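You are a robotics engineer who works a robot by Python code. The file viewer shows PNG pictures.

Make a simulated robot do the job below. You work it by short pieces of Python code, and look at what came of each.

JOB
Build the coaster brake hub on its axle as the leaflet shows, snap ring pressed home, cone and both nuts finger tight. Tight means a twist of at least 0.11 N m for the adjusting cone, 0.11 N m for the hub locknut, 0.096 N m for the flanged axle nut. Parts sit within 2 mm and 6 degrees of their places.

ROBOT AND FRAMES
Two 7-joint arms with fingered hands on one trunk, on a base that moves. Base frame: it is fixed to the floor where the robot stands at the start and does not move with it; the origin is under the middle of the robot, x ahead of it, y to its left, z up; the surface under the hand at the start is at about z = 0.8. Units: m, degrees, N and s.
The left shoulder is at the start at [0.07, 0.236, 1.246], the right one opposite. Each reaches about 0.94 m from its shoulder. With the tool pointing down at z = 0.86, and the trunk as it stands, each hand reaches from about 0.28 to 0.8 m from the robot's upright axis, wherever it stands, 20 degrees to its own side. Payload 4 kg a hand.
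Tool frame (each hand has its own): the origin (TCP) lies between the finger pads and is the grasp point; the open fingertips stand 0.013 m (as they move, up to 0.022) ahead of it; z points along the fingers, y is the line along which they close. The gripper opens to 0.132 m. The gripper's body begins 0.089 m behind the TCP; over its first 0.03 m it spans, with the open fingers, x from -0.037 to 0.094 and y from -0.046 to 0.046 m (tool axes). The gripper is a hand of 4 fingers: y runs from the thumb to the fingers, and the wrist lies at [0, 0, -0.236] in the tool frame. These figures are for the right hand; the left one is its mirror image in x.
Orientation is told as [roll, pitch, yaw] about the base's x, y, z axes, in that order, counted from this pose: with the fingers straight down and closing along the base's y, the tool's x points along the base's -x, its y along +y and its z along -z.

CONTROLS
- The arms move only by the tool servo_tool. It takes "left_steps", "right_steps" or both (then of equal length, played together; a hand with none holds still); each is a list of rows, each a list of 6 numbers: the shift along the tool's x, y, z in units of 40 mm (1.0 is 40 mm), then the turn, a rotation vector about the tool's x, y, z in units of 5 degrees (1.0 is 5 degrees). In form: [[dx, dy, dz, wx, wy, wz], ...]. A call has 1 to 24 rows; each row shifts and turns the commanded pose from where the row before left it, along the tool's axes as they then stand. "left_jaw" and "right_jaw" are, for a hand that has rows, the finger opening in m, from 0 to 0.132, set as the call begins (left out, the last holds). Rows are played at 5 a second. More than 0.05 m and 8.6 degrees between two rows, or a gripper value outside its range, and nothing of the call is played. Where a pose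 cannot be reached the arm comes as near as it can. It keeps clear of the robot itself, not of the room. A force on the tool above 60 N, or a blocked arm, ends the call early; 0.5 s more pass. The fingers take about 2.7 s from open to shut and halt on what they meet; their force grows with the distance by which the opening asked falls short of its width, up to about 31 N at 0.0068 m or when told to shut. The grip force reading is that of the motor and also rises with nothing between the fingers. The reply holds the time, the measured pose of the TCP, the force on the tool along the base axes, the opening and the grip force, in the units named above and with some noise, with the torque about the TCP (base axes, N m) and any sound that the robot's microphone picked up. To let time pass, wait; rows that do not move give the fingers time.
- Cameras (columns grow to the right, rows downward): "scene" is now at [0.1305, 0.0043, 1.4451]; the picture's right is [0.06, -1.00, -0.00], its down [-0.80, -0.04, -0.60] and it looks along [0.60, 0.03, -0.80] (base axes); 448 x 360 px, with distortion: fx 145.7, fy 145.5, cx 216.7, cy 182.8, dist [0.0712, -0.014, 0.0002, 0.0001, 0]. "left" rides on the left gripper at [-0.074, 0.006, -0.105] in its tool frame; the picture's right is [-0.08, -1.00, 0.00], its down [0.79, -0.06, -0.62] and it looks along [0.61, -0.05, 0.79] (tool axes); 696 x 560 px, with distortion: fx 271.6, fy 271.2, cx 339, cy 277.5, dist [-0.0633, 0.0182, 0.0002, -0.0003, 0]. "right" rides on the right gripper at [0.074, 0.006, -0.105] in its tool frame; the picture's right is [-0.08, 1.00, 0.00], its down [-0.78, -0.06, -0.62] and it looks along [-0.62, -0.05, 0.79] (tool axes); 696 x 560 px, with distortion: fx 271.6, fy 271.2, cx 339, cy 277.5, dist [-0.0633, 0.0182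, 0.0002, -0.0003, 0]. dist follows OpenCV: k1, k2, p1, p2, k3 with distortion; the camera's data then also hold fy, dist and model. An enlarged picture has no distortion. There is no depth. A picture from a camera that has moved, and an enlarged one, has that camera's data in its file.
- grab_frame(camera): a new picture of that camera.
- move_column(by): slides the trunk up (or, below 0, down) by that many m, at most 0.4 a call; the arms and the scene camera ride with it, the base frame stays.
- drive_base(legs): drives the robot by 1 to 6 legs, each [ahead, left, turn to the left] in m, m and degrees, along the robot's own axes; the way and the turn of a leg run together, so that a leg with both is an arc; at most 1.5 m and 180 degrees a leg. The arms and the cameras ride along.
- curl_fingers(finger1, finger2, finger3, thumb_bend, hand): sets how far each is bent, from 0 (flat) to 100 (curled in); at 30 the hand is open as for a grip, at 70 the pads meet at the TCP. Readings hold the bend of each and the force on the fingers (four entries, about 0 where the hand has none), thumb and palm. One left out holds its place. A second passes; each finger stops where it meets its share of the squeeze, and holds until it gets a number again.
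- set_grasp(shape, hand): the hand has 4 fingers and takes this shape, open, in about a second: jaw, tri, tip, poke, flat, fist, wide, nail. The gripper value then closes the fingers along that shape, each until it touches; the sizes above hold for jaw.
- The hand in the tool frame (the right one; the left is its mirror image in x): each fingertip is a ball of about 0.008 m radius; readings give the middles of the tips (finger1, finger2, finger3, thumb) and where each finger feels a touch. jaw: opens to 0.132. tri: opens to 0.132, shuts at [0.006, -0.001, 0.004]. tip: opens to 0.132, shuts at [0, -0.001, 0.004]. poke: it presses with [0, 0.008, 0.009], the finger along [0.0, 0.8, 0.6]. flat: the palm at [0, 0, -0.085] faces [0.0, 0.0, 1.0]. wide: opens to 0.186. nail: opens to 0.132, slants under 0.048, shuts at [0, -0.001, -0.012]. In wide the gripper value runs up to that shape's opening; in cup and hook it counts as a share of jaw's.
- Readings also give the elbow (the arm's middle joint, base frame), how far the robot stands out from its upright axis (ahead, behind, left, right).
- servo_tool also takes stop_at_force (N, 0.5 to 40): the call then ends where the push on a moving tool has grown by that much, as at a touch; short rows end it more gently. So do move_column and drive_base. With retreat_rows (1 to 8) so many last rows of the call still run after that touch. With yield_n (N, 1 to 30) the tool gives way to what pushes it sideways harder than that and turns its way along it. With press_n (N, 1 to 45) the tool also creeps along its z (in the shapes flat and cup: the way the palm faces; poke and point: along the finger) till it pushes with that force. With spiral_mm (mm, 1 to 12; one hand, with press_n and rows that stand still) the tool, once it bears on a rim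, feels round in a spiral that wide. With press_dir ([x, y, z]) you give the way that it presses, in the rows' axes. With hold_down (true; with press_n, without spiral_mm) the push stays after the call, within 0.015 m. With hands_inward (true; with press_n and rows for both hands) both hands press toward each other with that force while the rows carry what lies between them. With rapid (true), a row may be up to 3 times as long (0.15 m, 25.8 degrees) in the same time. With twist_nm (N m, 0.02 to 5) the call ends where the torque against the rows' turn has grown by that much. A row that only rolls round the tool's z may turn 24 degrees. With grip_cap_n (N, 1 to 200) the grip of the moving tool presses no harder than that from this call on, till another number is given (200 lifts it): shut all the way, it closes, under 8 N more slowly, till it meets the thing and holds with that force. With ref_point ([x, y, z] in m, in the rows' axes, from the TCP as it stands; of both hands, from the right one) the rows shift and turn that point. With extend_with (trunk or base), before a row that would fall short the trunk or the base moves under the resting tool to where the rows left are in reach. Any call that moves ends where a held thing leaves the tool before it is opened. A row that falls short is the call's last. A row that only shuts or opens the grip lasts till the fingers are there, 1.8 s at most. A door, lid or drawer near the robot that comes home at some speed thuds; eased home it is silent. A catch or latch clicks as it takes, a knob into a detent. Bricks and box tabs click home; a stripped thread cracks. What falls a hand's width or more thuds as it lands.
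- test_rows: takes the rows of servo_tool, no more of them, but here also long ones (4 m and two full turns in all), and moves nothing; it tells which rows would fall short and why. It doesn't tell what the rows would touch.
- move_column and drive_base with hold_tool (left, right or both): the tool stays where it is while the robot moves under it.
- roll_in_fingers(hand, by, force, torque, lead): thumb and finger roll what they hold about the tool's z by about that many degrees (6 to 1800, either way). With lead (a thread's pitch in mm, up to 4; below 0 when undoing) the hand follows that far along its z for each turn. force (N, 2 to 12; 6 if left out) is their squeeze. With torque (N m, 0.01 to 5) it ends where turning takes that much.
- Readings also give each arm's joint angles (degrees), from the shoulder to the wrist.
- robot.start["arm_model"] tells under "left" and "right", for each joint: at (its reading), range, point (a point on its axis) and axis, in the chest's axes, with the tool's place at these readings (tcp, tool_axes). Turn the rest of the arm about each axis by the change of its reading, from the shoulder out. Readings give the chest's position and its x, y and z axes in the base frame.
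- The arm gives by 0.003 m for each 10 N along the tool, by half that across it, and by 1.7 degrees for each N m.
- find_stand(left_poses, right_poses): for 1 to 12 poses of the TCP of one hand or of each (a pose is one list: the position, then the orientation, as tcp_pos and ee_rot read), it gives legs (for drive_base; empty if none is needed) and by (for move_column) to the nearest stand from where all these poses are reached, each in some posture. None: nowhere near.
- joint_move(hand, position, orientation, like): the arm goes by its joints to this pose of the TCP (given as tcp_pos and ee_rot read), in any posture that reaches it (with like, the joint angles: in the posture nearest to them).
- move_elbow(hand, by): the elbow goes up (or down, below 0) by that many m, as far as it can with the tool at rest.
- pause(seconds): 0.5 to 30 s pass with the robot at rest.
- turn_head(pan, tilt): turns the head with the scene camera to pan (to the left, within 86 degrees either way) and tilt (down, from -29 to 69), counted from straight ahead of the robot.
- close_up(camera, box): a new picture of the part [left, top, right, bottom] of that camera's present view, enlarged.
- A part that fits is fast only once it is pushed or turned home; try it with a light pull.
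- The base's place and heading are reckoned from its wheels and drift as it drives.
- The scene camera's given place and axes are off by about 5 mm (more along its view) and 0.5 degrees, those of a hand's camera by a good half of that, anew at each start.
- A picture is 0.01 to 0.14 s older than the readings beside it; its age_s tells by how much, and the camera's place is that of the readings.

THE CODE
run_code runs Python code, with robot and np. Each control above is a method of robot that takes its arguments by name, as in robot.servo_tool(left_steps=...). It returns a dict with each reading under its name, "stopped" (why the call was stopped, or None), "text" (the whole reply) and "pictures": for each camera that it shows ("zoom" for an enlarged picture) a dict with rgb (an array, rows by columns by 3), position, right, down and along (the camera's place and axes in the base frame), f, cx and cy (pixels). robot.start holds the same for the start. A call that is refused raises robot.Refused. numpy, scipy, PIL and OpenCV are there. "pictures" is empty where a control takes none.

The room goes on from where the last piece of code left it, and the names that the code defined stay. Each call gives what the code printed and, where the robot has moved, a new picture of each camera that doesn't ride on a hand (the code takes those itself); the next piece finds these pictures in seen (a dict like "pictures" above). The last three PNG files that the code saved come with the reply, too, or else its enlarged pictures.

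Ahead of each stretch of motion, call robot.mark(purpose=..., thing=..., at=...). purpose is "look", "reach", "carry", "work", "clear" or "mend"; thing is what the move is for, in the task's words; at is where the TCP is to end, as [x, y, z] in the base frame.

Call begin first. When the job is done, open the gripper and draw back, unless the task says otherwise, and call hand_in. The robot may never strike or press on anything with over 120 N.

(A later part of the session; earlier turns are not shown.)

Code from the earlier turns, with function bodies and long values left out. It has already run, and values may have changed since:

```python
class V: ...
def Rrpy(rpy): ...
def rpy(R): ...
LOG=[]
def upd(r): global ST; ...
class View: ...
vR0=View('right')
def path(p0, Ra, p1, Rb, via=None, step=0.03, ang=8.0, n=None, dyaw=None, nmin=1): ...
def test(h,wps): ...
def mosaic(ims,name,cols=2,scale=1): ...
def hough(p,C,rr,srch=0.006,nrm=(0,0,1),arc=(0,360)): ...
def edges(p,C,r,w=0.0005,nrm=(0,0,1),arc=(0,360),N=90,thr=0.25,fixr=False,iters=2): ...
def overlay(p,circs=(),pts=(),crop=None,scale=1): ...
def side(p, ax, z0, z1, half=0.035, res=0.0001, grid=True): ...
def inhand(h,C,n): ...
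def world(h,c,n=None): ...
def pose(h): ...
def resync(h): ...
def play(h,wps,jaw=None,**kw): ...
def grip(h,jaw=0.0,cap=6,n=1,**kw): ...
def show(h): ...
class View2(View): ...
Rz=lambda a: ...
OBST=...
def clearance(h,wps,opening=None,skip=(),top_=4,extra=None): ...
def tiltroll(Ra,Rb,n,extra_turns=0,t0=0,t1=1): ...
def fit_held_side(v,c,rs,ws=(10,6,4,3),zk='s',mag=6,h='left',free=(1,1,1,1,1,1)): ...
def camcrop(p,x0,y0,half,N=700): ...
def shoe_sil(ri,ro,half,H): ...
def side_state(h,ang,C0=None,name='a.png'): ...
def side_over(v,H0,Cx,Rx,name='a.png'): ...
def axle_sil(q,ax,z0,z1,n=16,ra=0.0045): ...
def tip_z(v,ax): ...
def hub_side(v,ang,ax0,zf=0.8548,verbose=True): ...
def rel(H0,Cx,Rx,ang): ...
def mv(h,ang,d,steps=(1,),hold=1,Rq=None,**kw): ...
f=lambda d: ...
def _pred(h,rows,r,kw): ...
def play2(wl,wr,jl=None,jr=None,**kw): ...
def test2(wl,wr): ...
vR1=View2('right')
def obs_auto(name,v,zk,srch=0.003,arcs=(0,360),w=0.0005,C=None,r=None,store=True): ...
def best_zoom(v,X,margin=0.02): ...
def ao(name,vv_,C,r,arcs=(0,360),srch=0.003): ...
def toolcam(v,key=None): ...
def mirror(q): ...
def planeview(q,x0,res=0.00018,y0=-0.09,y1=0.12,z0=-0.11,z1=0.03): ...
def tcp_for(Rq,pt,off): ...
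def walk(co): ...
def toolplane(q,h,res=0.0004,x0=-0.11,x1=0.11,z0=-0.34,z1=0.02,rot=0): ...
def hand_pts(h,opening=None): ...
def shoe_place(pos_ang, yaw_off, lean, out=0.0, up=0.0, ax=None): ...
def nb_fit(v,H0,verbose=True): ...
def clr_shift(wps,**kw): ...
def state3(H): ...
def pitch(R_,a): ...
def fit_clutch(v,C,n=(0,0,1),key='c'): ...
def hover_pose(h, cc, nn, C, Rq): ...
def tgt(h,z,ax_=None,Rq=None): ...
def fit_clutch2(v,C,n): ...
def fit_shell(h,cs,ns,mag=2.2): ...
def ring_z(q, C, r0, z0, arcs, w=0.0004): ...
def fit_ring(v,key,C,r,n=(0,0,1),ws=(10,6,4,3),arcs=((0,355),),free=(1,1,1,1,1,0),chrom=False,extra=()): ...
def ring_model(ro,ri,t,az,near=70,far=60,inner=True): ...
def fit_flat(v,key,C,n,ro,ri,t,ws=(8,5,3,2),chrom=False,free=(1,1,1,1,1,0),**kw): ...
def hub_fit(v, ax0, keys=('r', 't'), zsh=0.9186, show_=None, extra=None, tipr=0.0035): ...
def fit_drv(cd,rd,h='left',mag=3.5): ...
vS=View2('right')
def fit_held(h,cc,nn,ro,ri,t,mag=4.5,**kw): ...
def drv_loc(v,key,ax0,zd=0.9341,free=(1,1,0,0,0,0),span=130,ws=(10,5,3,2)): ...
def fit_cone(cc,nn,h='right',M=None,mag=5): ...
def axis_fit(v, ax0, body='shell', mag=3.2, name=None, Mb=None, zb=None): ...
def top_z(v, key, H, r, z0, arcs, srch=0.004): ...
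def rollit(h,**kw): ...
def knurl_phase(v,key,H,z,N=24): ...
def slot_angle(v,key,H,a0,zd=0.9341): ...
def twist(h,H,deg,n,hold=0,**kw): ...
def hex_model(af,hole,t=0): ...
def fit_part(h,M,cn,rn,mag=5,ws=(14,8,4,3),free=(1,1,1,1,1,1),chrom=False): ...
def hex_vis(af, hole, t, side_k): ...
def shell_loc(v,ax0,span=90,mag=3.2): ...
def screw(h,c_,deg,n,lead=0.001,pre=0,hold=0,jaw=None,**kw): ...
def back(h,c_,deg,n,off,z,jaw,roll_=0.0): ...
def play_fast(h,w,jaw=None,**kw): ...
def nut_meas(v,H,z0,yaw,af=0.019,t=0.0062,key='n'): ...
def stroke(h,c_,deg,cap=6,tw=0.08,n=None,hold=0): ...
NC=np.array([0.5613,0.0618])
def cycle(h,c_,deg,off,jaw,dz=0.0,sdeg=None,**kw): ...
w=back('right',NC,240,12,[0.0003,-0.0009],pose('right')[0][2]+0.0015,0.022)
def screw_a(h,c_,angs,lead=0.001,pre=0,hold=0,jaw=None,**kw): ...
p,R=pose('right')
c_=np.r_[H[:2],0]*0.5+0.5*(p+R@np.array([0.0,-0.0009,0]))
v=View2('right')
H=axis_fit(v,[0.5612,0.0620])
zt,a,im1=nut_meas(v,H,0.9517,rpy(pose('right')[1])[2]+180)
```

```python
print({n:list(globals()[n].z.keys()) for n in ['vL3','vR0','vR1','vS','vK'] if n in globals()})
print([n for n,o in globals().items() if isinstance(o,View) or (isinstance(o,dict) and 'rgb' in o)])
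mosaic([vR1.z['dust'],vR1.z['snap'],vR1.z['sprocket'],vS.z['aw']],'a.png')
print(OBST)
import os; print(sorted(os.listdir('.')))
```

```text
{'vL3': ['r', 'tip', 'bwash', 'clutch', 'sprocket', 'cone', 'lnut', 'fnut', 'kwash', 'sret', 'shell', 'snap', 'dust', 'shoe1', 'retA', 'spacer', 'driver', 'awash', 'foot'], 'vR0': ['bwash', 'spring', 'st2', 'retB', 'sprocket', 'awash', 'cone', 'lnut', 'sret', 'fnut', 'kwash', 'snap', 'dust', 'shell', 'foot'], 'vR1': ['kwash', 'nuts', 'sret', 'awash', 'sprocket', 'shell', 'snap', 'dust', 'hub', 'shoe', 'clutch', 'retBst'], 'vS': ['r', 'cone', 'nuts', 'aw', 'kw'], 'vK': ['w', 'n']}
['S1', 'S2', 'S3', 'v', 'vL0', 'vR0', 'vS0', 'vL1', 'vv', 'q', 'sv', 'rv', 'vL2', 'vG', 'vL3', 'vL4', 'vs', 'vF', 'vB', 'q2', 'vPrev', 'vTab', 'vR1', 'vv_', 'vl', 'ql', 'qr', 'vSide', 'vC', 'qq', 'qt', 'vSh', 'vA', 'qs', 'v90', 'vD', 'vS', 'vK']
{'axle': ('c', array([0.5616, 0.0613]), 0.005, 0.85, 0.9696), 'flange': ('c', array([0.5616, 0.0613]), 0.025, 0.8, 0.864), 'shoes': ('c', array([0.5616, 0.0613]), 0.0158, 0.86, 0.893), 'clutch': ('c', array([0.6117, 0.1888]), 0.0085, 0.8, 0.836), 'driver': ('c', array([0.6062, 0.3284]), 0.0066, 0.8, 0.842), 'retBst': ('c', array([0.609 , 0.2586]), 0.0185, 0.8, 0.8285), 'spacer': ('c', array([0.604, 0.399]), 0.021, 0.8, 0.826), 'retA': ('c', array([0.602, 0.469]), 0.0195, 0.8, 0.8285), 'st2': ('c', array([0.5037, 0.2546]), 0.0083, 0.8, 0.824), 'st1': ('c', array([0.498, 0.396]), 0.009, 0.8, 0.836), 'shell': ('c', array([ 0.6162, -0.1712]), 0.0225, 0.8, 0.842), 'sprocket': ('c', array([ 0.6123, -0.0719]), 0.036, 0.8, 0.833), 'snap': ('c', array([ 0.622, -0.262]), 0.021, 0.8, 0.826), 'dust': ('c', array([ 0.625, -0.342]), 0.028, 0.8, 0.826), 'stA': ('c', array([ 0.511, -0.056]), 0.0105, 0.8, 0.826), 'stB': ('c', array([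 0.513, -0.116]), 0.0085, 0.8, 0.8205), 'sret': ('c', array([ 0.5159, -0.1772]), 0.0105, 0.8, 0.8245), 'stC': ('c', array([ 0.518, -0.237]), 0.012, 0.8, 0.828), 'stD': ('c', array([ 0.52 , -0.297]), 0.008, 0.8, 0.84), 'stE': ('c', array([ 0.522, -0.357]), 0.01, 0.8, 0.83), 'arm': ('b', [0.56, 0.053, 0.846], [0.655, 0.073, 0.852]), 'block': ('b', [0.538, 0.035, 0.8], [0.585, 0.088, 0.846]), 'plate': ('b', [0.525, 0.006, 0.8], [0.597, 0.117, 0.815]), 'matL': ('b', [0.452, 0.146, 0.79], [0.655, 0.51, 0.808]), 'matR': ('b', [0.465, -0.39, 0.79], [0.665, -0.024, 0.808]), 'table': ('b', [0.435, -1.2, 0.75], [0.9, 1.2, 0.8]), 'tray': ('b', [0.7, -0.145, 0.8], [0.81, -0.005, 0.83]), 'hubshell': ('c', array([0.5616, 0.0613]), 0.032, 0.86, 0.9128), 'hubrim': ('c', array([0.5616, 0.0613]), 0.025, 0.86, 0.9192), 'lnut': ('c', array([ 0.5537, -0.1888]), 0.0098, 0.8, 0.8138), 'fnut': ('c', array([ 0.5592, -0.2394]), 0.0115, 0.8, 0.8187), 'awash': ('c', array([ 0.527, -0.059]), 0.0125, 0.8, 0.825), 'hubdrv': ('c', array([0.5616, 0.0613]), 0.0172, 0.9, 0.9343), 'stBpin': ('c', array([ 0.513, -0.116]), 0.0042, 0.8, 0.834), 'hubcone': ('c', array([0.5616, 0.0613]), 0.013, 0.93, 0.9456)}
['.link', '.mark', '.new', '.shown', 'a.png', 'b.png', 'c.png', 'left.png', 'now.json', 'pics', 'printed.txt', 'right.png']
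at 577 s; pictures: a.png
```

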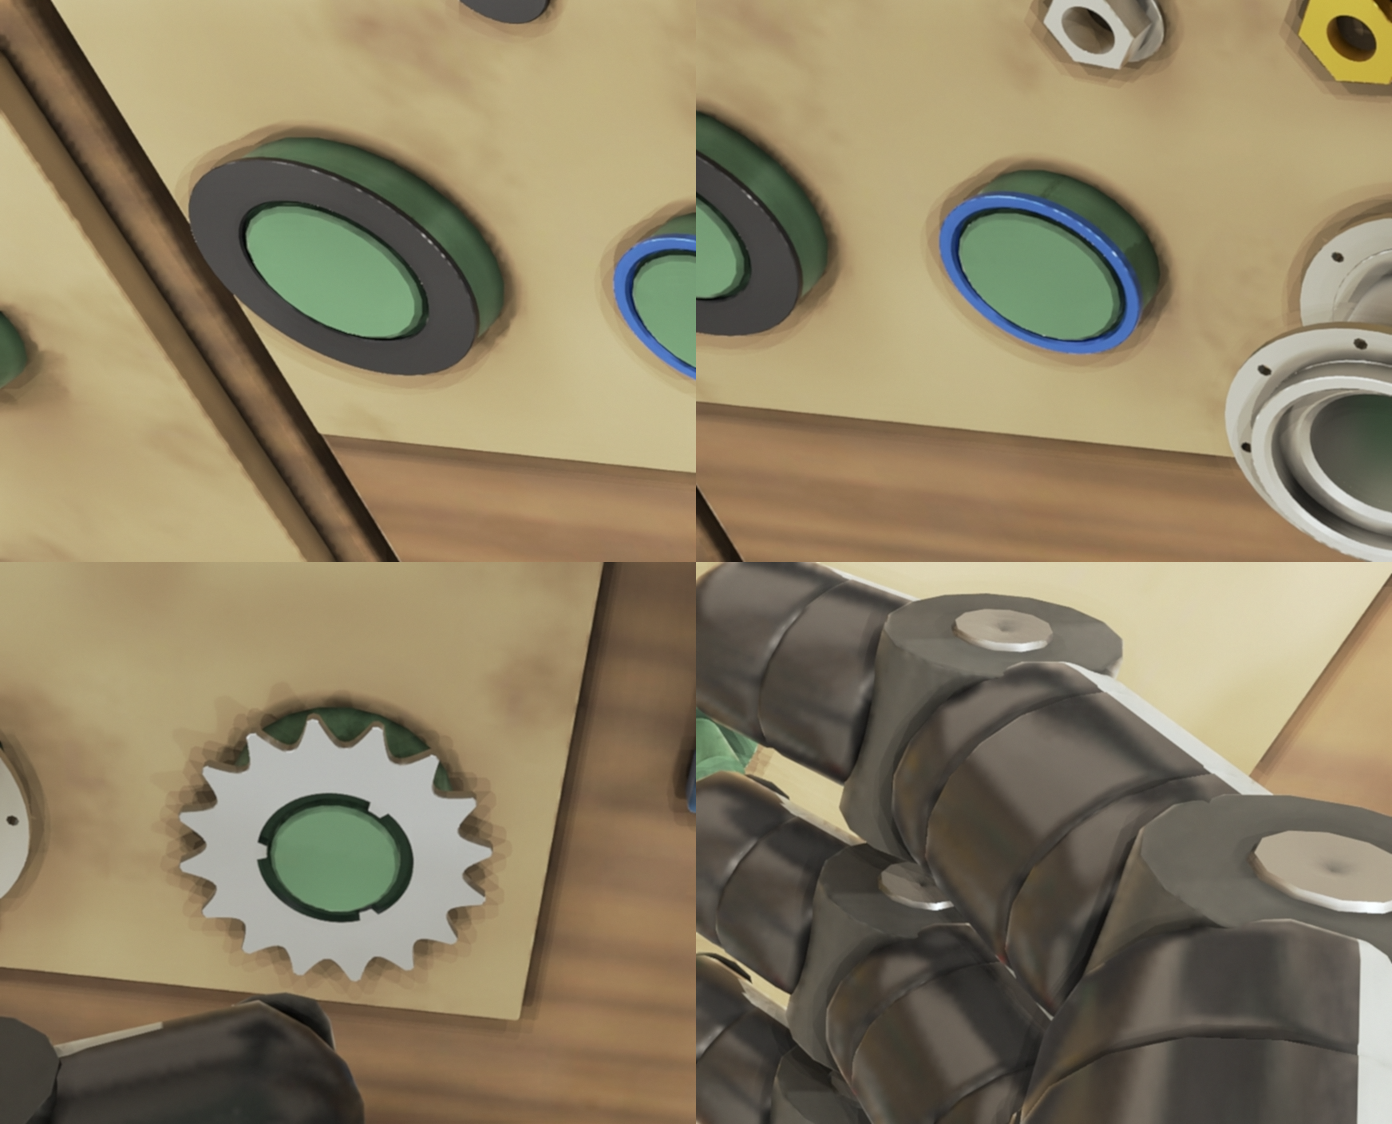

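```python
for L in LOG:
    if L.get('right_shape')=='jaw' and 200<L['t']<246: print(L['t'],L['right_opening'],L['right_grasp_force'],L['right_ee_rot'],L['right_fingertips'],L.get('right_touch'))
OBST.pop('lnut',None); OBST['hubnut']=('c',np.array([0.5616,0.0613]),0.011,0.94,0.952)
for vv_ in (vR1,):
    q=vv_.c('dust'); C,r_=hough(q,[0.622,-0.342,0.8215],(0.0255,0.0285),srch=0.005); e=edges(q,C,r_); print(e['C'],e['r'])
    C,r_=hough(q,e['C'],(0.0172,0.0185),srch=0.002); e2=edges(q,C,r_); print(e2['C'],e2['r'])
```

```text
202.0 0.1267 0.1 [0.0, 0.1, 0.2] [[0.0227, 0.0727, 0.0059], [0.0005, 0.072, 0.006], [-0.023, 0.0747, 0.0046], [0.0001, -0.0728, 0.0039]] None
207.0 0.0822 0.0 [0.0, 0.1, 0.2] [[0.023, 0.0489, 0.0053], [0.0002, 0.0492, 0.005], [-0.0233, 0.0491, 0.0049], [0.0001, -0.0508, 0.0047]] None
208.1 0.0822 0.1 [-0.1, 0.1, 0.2] [[0.023, 0.0489, 0.0053], [0.0002, 0.0492, 0.005], [-0.0233, 0.0491, 0.0049], [0.0001, -0.0508, 0.0047]] None
210.8 0.0361 0.2 [0.0, 0.1, 0.2] [[0.0233, 0.0137, 0.0059], [-0.0003, 0.027, 0.0058], [-0.0236, 0.0134, 0.0052], [0.0002, -0.036, 0.0044]] [[0.0168, 0.0089, 0.0053], None, None, [-0.0013, -0.0329, -0.0199]]
212.0 0.0753 0.1 [0.0, 0.1, 0.2] [[0.0225, 0.0463, 0.0052], [-0.0009, 0.0455, 0.0051], [-0.0229, 0.0454, 0.0053], [-0.0001, -0.0475, 0.0033]] None
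213.0 0.0753 0.1 [0.0, 0.1, 0.2] [[0.0225, 0.0463, 0.0052], [0.0004, 0.0466, 0.0047], [-0.0229, 0.0454, 0.0053], [-0.0001, -0.0475, 0.0033]] None
215.4 0.0532 10.2 [-0.1, 0.1, 0.2] [[0.0234, 0.0287, 0.0053], [-0.0004, 0.0369, 0.0049], [-0.0231, 0.029, 0.0046], [0.0006, -0.0405, 0.0032]] [[0.0191, 0.0236, 0.0058], [0.0007, 0.031, 0.0051], [-0.0194, 0.0235, 0.0035], [-0.0011, -0.0327, 0.0034]]
216.9 0.0532 10.3 [0.0, 0.1, 0.2] [[0.0234, 0.0287, 0.0053], [-0.0004, 0.0369, 0.0049], [-0.0231, 0.029, 0.0046], [0.0006, -0.0405, 0.0032]] [[0.0192, 0.0233, 0.0051], [0.0011, 0.0318, 0.005], [-0.0195, 0.0231, 0.0049], [-0.0009, -0.0329, 0.0036]]
220.7 0.0525 15.3 [0.0, 0.1, 0.2] [[0.0232, 0.0276, 0.0048], [0.0004, 0.0364, 0.0048], [-0.0234, 0.0284, 0.0048], [0.0006, -0.0405, 0.0032]] [[0.0193, 0.0241, 0.0053], [0.0018, 0.0302, 0.005], [-0.0198, 0.0234, 0.0048], [-0.0008, -0.0333, 0.0027]]
222.1 0.0525 14.4 [0.5, 0.2, 0.3] [[0.0232, 0.0276, 0.0048], [0.0004, 0.0364, 0.0048], [-0.0234, 0.0284, 0.0048], [0.0006, -0.0405, 0.0032]] [[0.0189, 0.0249, 0.0045], [0.0018, 0.0296, 0.0055], [-0.0196, 0.0233, 0.0054], [-0.0004, -0.033, 0.0028]]
224.9 0.0525 15.1 [0.5, 0.2, 0.3] [[0.0232, 0.0276, 0.0048], [0.0004, 0.0364, 0.0048], [-0.0234, 0.0284, 0.0048], [0.0006, -0.0405, 0.0032]] [[0.0195, 0.0244, 0.0052], [0.0008, 0.0302, 0.0053], [-0.0196, 0.0227, 0.0045], [-0.0005, -0.0337, 0.0031]]
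226.7 0.0526 14.8 [0.5, 0.2, 0.3] [[0.0232, 0.0276, 0.0048], [0.0001, 0.0358, 0.006], [-0.0234, 0.0284, 0.0048], [-0.0004, -0.0399, 0.0021]] [[0.0195, 0.0234, 0.0057], [0.0009, 0.0296, 0.0052], [-0.02, 0.023, 0.0046], [-0.0006, -0.0326, 0.0031]]
227.3 0.0528 15.4 [0.5, 0.2, 0.3] [[0.0232, 0.0276, 0.0048], [0.0001, 0.0358, 0.006], [-0.0234, 0.0284, 0.0048], [-0.0004, -0.0399, 0.0021]] [[0.0198, 0.0235, 0.0046], [0.0014, 0.0313, 0.0036], [-0.0201, 0.0232, 0.0045], [-0.001, -0.0325, 0.003]]
228.7 0.0781 0.0 [0.5, 0.2, 0.3] [[0.0226, 0.0475, 0.0052], [0.0001, 0.0475, 0.0062], [-0.0232, 0.0473, 0.0058], [-0.0002, -0.0506, 0.0025]] None
233.0 0.0788 0.1 [-0.1, -0.1, 14.4] [[0.0226, 0.0475, 0.0052], [0.0001, 0.0475, 0.0062], [-0.0232, 0.0473, 0.0058], [0.0005, -0.0485, 0.0028]] None
233.9 0.0788 0.1 [-0.1, -0.1, 14.4] [[0.0226, 0.0475, 0.0052], [0.0001, 0.0475, 0.0062], [-0.0232, 0.0473, 0.0058], [0.0005, -0.0485, 0.0028]] None
235.3 0.0788 0.0 [-0.1, -0.1, 14.4] [[0.0226, 0.0475, 0.0052], [0.0001, 0.0475, 0.0062], [-0.0232, 0.0473, 0.0058], [0.0005, -0.0485, 0.0028]] None
236.6 0.0788 0.0 [-0.1, -0.1, 14.4] [[0.0226, 0.0475, 0.0052], [0.0001, 0.0475, 0.0062], [-0.0232, 0.0473, 0.0058], [0.0005, -0.0485, 0.0028]] None
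240.9 0.0788 0.1 [0.0, -0.1, 14.4] [[0.0226, 0.0475, 0.0052], [0.0001, 0.0475, 0.0062], [-0.0232, 0.0473, 0.0058], [0.0005, -0.0485, 0.0028]] None
242.2 0.0788 0.1 [0.0, -0.1, 14.4] [[0.0226, 0.0475, 0.0052], [0.0001, 0.0475, 0.0062], [-0.0232, 0.0473, 0.0058], [0.0005, -0.0485, 0.0028]] None
243.2 0.0788 0.0 [0.0, -0.1, 14.4] [[0.0226, 0.0475, 0.0052], [0.0001, 0.0475, 0.0062], [-0.0232, 0.0473, 0.0058], [0.0005, -0.0485, 0.0028]] None
245.1 0.0788 0.0 [0.0, -0.1, 14.4] [[0.0226, 0.0475, 0.0052], [0.0001, 0.0475, 0.0062], [-0.0232, 0.0473, 0.0058], [0.0005, -0.0485, 0.0028]] None
[ 0.6228 -0.343   0.8215] 0.02708373608917376
[ 0.6224 -0.3438  0.8215] 0.017236143625821383
at 577 s; pictures: none, as the robot has not moved
```

```python
DC=np.array([0.6225,-0.3425,0.8213]); Rd=Rrpy([1.5,0,10])
robot.mark(purpose='clear',thing='hub locknut',at=[0.5595,0.062,0.99])
p,R=pose('right'); goal=tcp_for(Rd,DC+[0,0,0.035],[0,-0.0012,0.0042])
w=[(p,R)]+path(p,R,goal,Rd,via=[p+[0,0,0.045],[0.585,-0.08,0.975],goal+[0,0.02,0.04]],n=22)
clearance('right',w[3:],0.03); test('right',w)
r=play('right',w[:4],0.026)
robot.mark(purpose='reach',thing='dust cap',at=list(goal-[0,0,0.035]))
r=play('right',w[4:]); show('right')
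upd(robot.set_grasp(shape='jaw',hand='right'))
v=View2('right'); v.at('d',DC,5); q=v.c('d')
C,r_=hough(q,DC,(0.026,0.028),srch=0.005); e=edges(q,C,r_); print(e['C'],e['r'],e['n'])
mosaic([overlay(q,[(e['C'],e['r'])]),v.full],'a.png')
```

```text
clear: [('axle', np.float64(1.2), 3, 'idletip'), ('hubnut', np.float64(18.2), 4, 'idletip'), ('hubcone', np.float64(23.5), 4, 'idletip'), ('snap', np.float64(23.9), 19, 'idletip')]
every row is in reach
right fingertips at the last pose, as now bent (base frame): [[0.585, -0.27, 0.858], [0.618, -0.329, 0.871], [0.63, -0.262, 0.858], [0.623, -0.359, 0.872]]
t 584.3 stop None | pos [0.6207, -0.3415, 0.8608] rot [1.6, 0.1, 9.9] F [1.0, 0.6, 0.7] M [0.01, -0.02, 0.02] open 0.026 grip 0.0
   tips [[0.0228, 0.1007, -0.0102], [0.0011, 0.0205, -0.0104], [-0.0227, 0.1009, -0.0098], [0.0, -0.0225, -0.0113]] ff [0.0, 0.0, 0.1, 0.0, 0.0, 0.0] q [100.2, 37.5, -124.6, 71.6, -64.3, 17.7, 25.6]
   >> right joints allow a turn about the tool's z of: [160.0, -210.0]
   est [ 0.621  -0.3415  0.8608] [1.58 0.08 9.92] inn [-1.6 -0.1  0.3] [ 0.08  0.12 -0.1 ]
[ 0.6229 -0.3404  0.8213] 0.027398678946523564 66
at 585 s; pictures: scene, a.png
```

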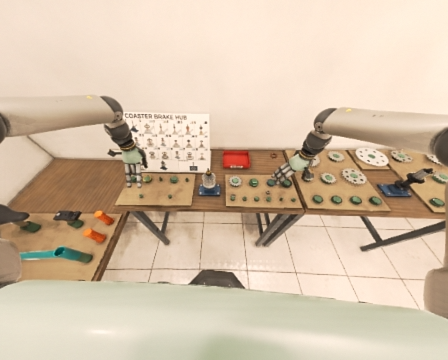

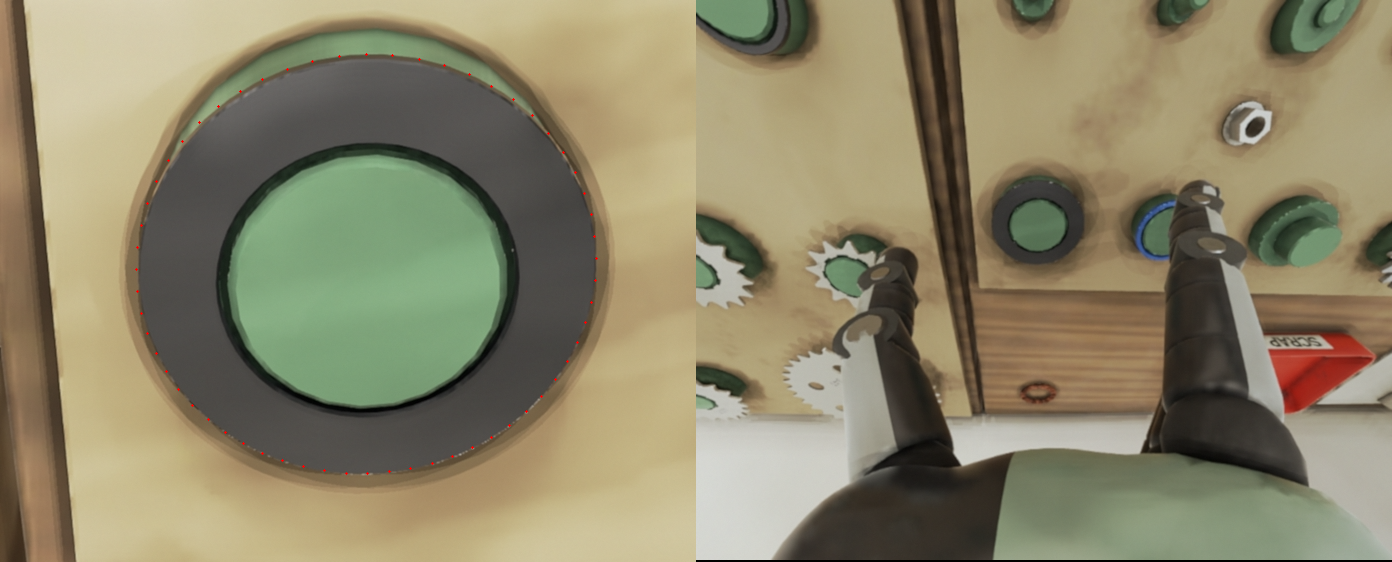

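```python
ims=[]
for z in (0.821,0.823):
  for vv_,key in ((v,'d'),(vR1,'dust'),(vR0,'dust')):
    q=vv_.c(key); C,r_=hough(q,[0.6228,-0.342,z],(0.026,0.028),srch=0.005); e=edges(q,C,r_)
    C,r_=hough(q,e['C'],(0.017,0.0185),srch=0.0015); e2=edges(q,C,r_,w=0.0003)
    print(z,key,q['position'].round(3),e['C'],round(e['r']*1000,2),e2['C'],round(e2['r']*1000,2))
v.at('e',[0.600,-0.341,0.818],6); q=v.c('e')
mosaic([side(q,[0.6229-0.027*0.985,-0.3404-0.027*0.17],0.800,0.835,half=0.025,res=0.00007),q['rgb']],'a.png')
```

```text
0.821 d [ 0.549 -0.354  0.965] [ 0.623  -0.3404  0.821 ] 27.46 [ 0.6235 -0.3402  0.821 ] 16.75
0.821 dust [ 0.399 -0.069  1.127] [ 0.6232 -0.3434  0.821 ] 27.13 [ 0.6228 -0.3442  0.821 ] 17.24
0.821 dust [ 0.377 -0.18   1.226] [ 0.6225 -0.3415  0.821 ] 27.32 [ 0.6225 -0.3426  0.821 ] 17.04
0.823 d [ 0.549 -0.354  0.965] [ 0.622  -0.3406  0.823 ] 27.08 [ 0.6224 -0.3404  0.823 ] 17.93
0.823 dust [ 0.399 -0.069  1.127] [ 0.6217 -0.3416  0.823 ] 26.95 [ 0.6213 -0.3424  0.823 ] 17.15
0.823 dust [ 0.377 -0.18   1.226] [ 0.6213 -0.3407  0.823 ] 27.19 [ 0.6213 -0.3418  0.823 ] 16.98
at 585 s; pictures: a.png
```

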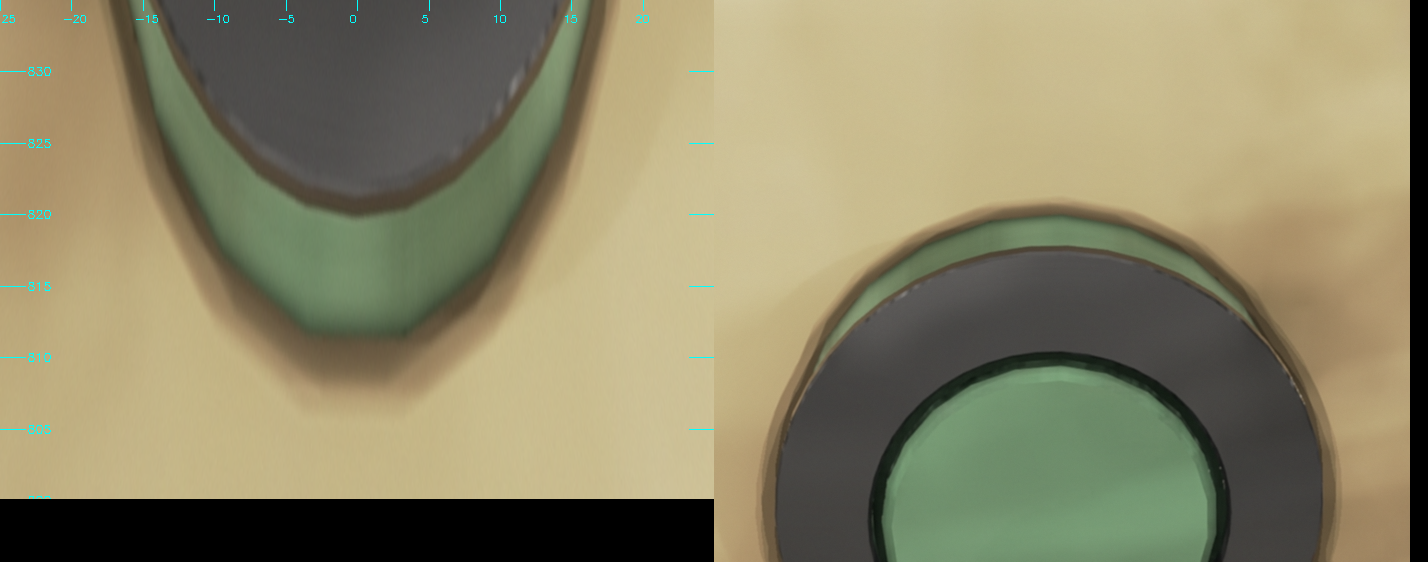

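```python
DC=np.array([0.6228,-0.3405,0.8211])
p,R=pose('right'); goal=tcp_for(Rd,DC,[0,-0.0012,0.0042])
w=path(p,R,goal,Rd,n=8)
w=[(np.r_[q_[:2],p[2]+(goal[2]-p[2])*s],R_) for (q_,R_),s in zip(w,[0.02,0.08,0.2,0.38,0.58,0.78,0.93,1])]
r=play('right',w+[w[-1]],0.066,stop_at_force=4); show('right')
v=View2('right'); v.at('d',DC,3.6); C,n,im=fit_flat(v,'d',DC+[0,0,0.0004],[0,0,1],0.0271,0.0178,0.0014,free=(1,1,1,0,0,0))
print('in hand',inhand('right',C,n)[0]*1000)
mosaic([im,v.full],'a.png')
```

```text
t 589.0 stop None | pos [0.6226, -0.3402, 0.8248] rot [1.5, -0.2, 10.0] F [0.4, 0.4, 0.8] M [-0.03, 0.02, -0.01] open 0.0659 grip 0.1
   tips [[0.0232, 0.0407, 0.0053], [-0.0003, 0.0399, 0.0054], [-0.0231, 0.041, 0.0053], [0.0006, -0.0427, 0.0044]] ff [0.0, 0.1, 0.0, 0.1, 0.0, 0.1] q [95.9, 36.5, -124.4, 69.2, -61.1, 16.2, 25.4]
   >> right joints allow a turn about the tool's z of: [160.0, -210.0]
   est [ 0.6226 -0.3397  0.8251] [ 1.5  -0.08 10.  ] inn [-0.  -0.8 -0.5] [ 0.03 -0.2  -0.  ]
C [ 0.623  -0.3403  0.822 ] rpy [0. 0. 0.] med px 0.48 116 / 116
in hand [-0.2743 -0.5448  3.0697]
at 589 s; pictures: scene, a.png
```

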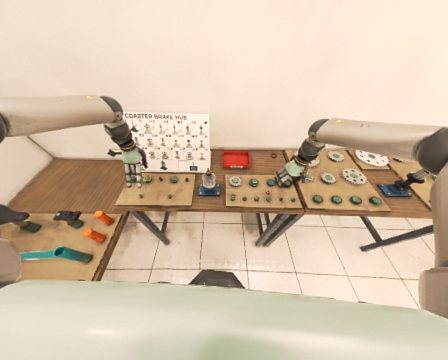

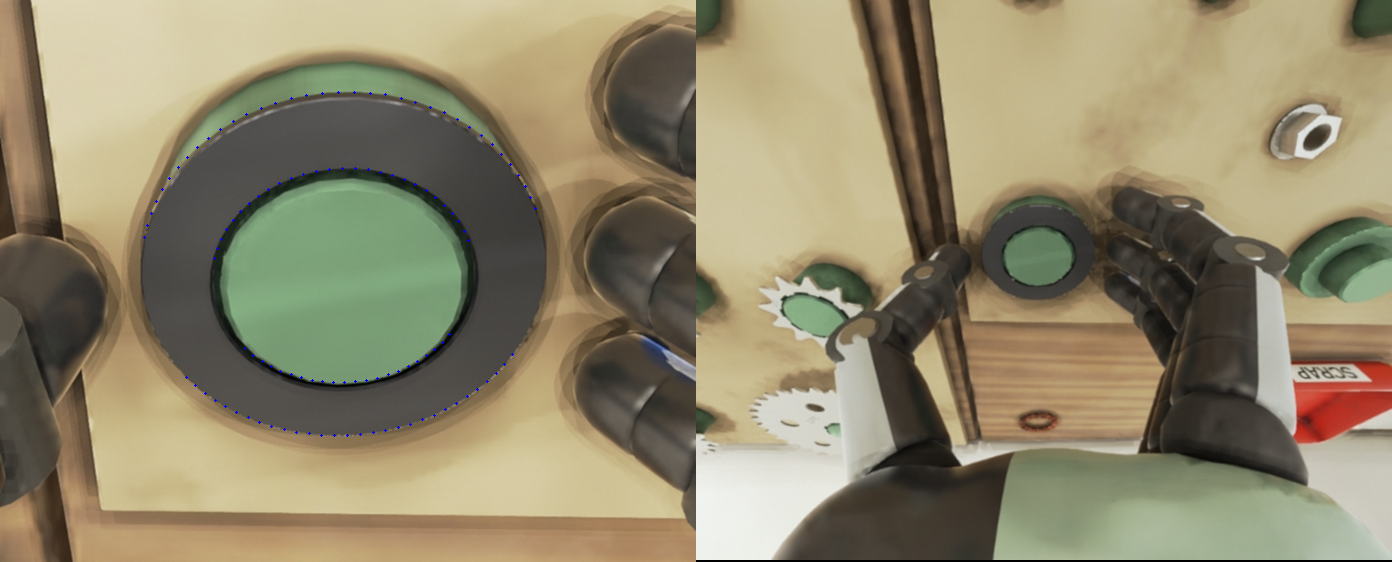

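```python
r=grip('right',0.0,4,n=3)
v=View2('right'); v.at('d',DC,3.6); C,n,im=fit_flat(v,'d',C,[0,0,1],0.0271,0.0178,0.0014)
cc,nn=inhand('right',C,n); print('in hand',cc*1000,nn)
mosaic([im,v.full],'a.png')
```

```text
t 590.7 stop None | pos [0.6238, -0.3412, 0.8246] rot [1.7, -0.3, 9.9] F [-0.8, 0.5, 0.4] M [-0.02, 0.0, -0.01] open 0.043 grip 3.9
   tips [[0.0229, 0.0218, 0.0058], [-0.0001, 0.0327, 0.007], [-0.0229, 0.0216, 0.0062], [-0.0005, -0.0374, 0.003]] ff [1.2, 0.0, 1.0, 0.1, 1.3, 0.0] q [95.9, 36.5, -124.4, 69.2, -61.1, 16.2, 25.4]
   >> right_touch: [[0.019, 0.0172, 0.0053], -, [-0.0193, 0.017, 0.0035], [0.0005, -0.0278, 0.0032]]
   >> right joints allow a turn about the tool's z of: [160.0, -210.0]
   est [ 0.6229 -0.3402  0.825 ] [ 1.59 -0.19  9.94] inn [ 1.2 -1.3 -0.5] [ 0.19 -0.13 -0.06]
C [ 0.6231 -0.342   0.8228] rpy [1.  0.7 0. ] med px 0.36 109 / 116
in hand [ 0.0057 -1.9096  2.1287] [-0.012   0.0085 -0.9999]
at 591 s; pictures: scene, a.png
```

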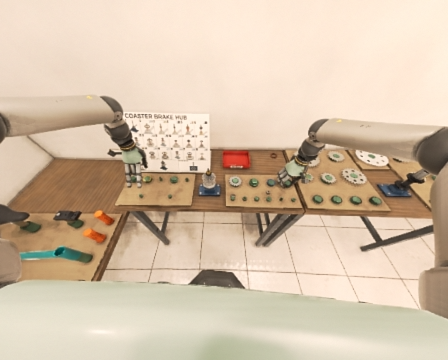

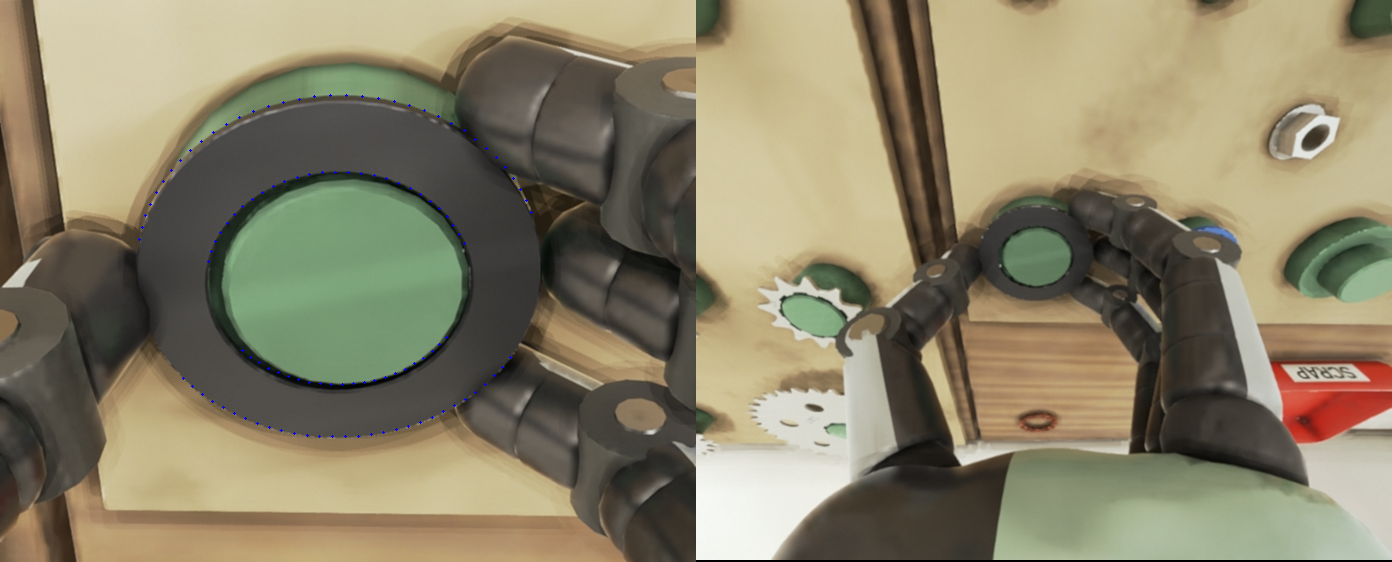

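```python
robot.mark(purpose='carry',thing='dust cap',at=[0.5616,0.063,0.929])
p,R=pose('right'); Rq=Rrpy([1.0,-0.5,20]); axl=np.array([0.5617,0.0622])
goal,Rq=hover_pose('right',cc,nn,np.r_[axl,0.968],Rq); print(goal,rpy(Rq))
w0=[(p+[0,0,dz],R) for dz in (0.002,0.006,0.014)]
w=path(w0[-1][0],R,goal,Rq,via=[p+[0,0,0.05],[0.585,-0.10,0.995],goal+[0,0,0.028]],n=21)
clearance('right',w,None,skip=('dust',))
print(np.array([q_ for q_,_ in w])[-8:])
```

```text
[0.561  0.064  0.9701] [ 0.489  -0.6869 20.0053]
clear: [('axle', np.float64(12.6), 17, 'ftip'), ('hubnut', np.float64(17.4), 20, 'idletip'), ('hubcone', np.float64(19.5), 20, 'idletip'), ('snap', np.float64(24.7), 0, 'finger')]
[[ 0.5797 -0.0635  0.9951]
 [ 0.576  -0.0382  0.9962]
 [ 0.5724 -0.0139  0.9967]
 [ 0.5691  0.0089  0.997 ]
 [ 0.566   0.0302  0.9968]
 [ 0.5632  0.0494  0.9949]
 [ 0.5612  0.0625  0.985 ]
 [ 0.561   0.064   0.9701]]
at 591 s; pictures: none, as the robot has not moved
```

```python
r=play('right',w0+w); show('right')
v,cc,nn,im=fit_held('right',cc,nn,0.0271,0.0178,0.0014,mag=3.4)
H=axis_fit(v,axl); C,n=world('right',cc,nn); print('ring',C,n)
mosaic([im,v.ims[0]],'a.png')
```

```text
t 594.4 stop stopped in row 16 (right hand): the held thing left the tool; the commanded pose is now the measured one | pos [0.5885, -0.1264, 0.9792] rot [1.0, -0.4, 15.1] F [-1.0, -0.4, 0.2] M [0.03, 0.02, -0.04] open 0.0072 grip 0.0
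   tips [[0.0229, 0.0044, 0.0058], [0.0005, 0.0145, 0.0048], [-0.0226, 0.0047, 0.0047], [-0.0002, -0.0163, 0.004]] ff [0.1, 0.1, 0.1, 0.1, 0.1, 0.0] q [110.7, 21.4, -115.3, 86.4, -72.5, 20.3, 48.9]
   >> right joints allow a turn about the tool's z of: [120.0, -230.0]
   >> heard: thud
   >> stopped in row 16 (right hand): the held thing left the tool; the commanded pose is now the measured one
   est [ 0.5884 -0.1257  0.9792] [ 0.99 -0.4  15.15] inn [  27.5 -190.4    9.1] [ 0.4   0.43 -4.9 ]
C [ 0.5905 -0.128   0.9765] rpy [-1.8 -1.4 -0. ] med px 0.6 111 / 116
in hand [-0.913  -2.4359  2.6244] [ 0.0073  0.0548 -0.9985]
tip [0.5617 0.0632] 3.52 body [0.5619 0.063 ] -> axis [0.5617 0.0628] dz 0.2
ring [ 0.5905 -0.128   0.9765] [-0.0246  0.0321  0.9992]
at 594 s; pictures: scene, a.png
```

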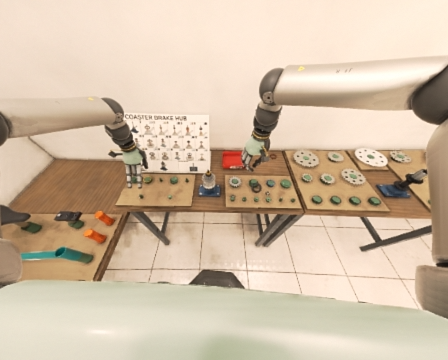

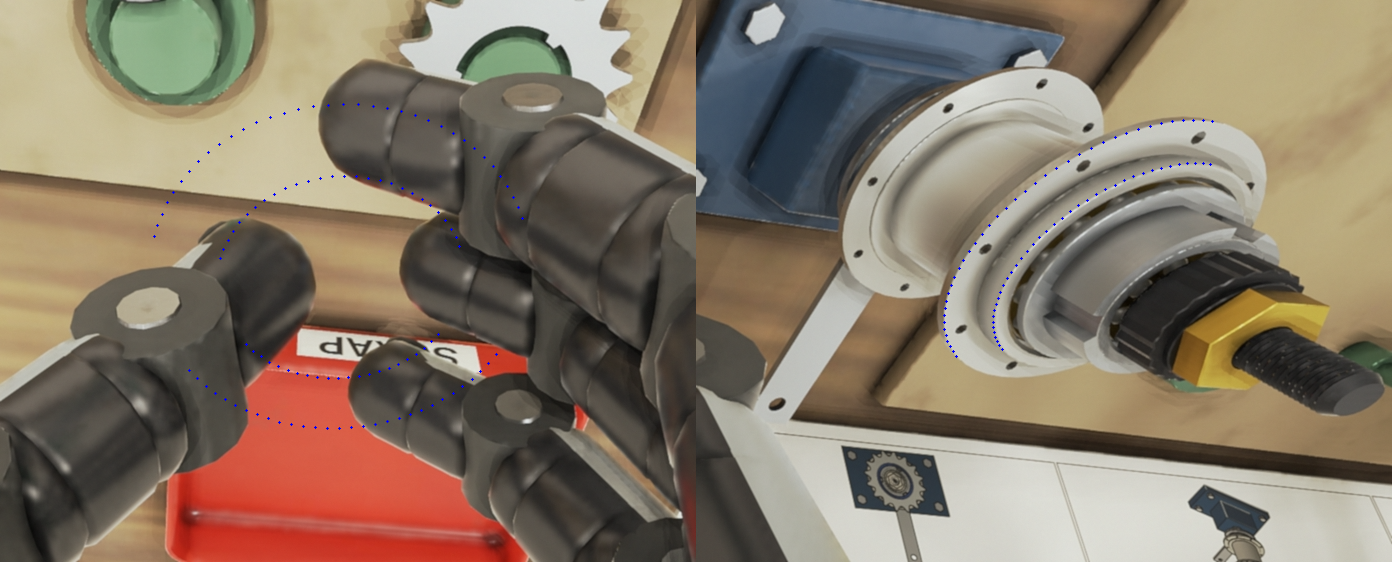

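```python
vF2=View2('right'); vF2.at('m',[0.585,-0.18,0.815],3.0); vF2.at('m2',[0.585,-0.18,0.815],6.0)
sv=View2('scene'); sv.at('m',[0.585,-0.18,0.815],6)
mosaic([vF2.full,vF2.z['m'],vF2.z['m2'],sv.z['m']],'a.png')
```

```text
at 594 s; pictures: a.png
```

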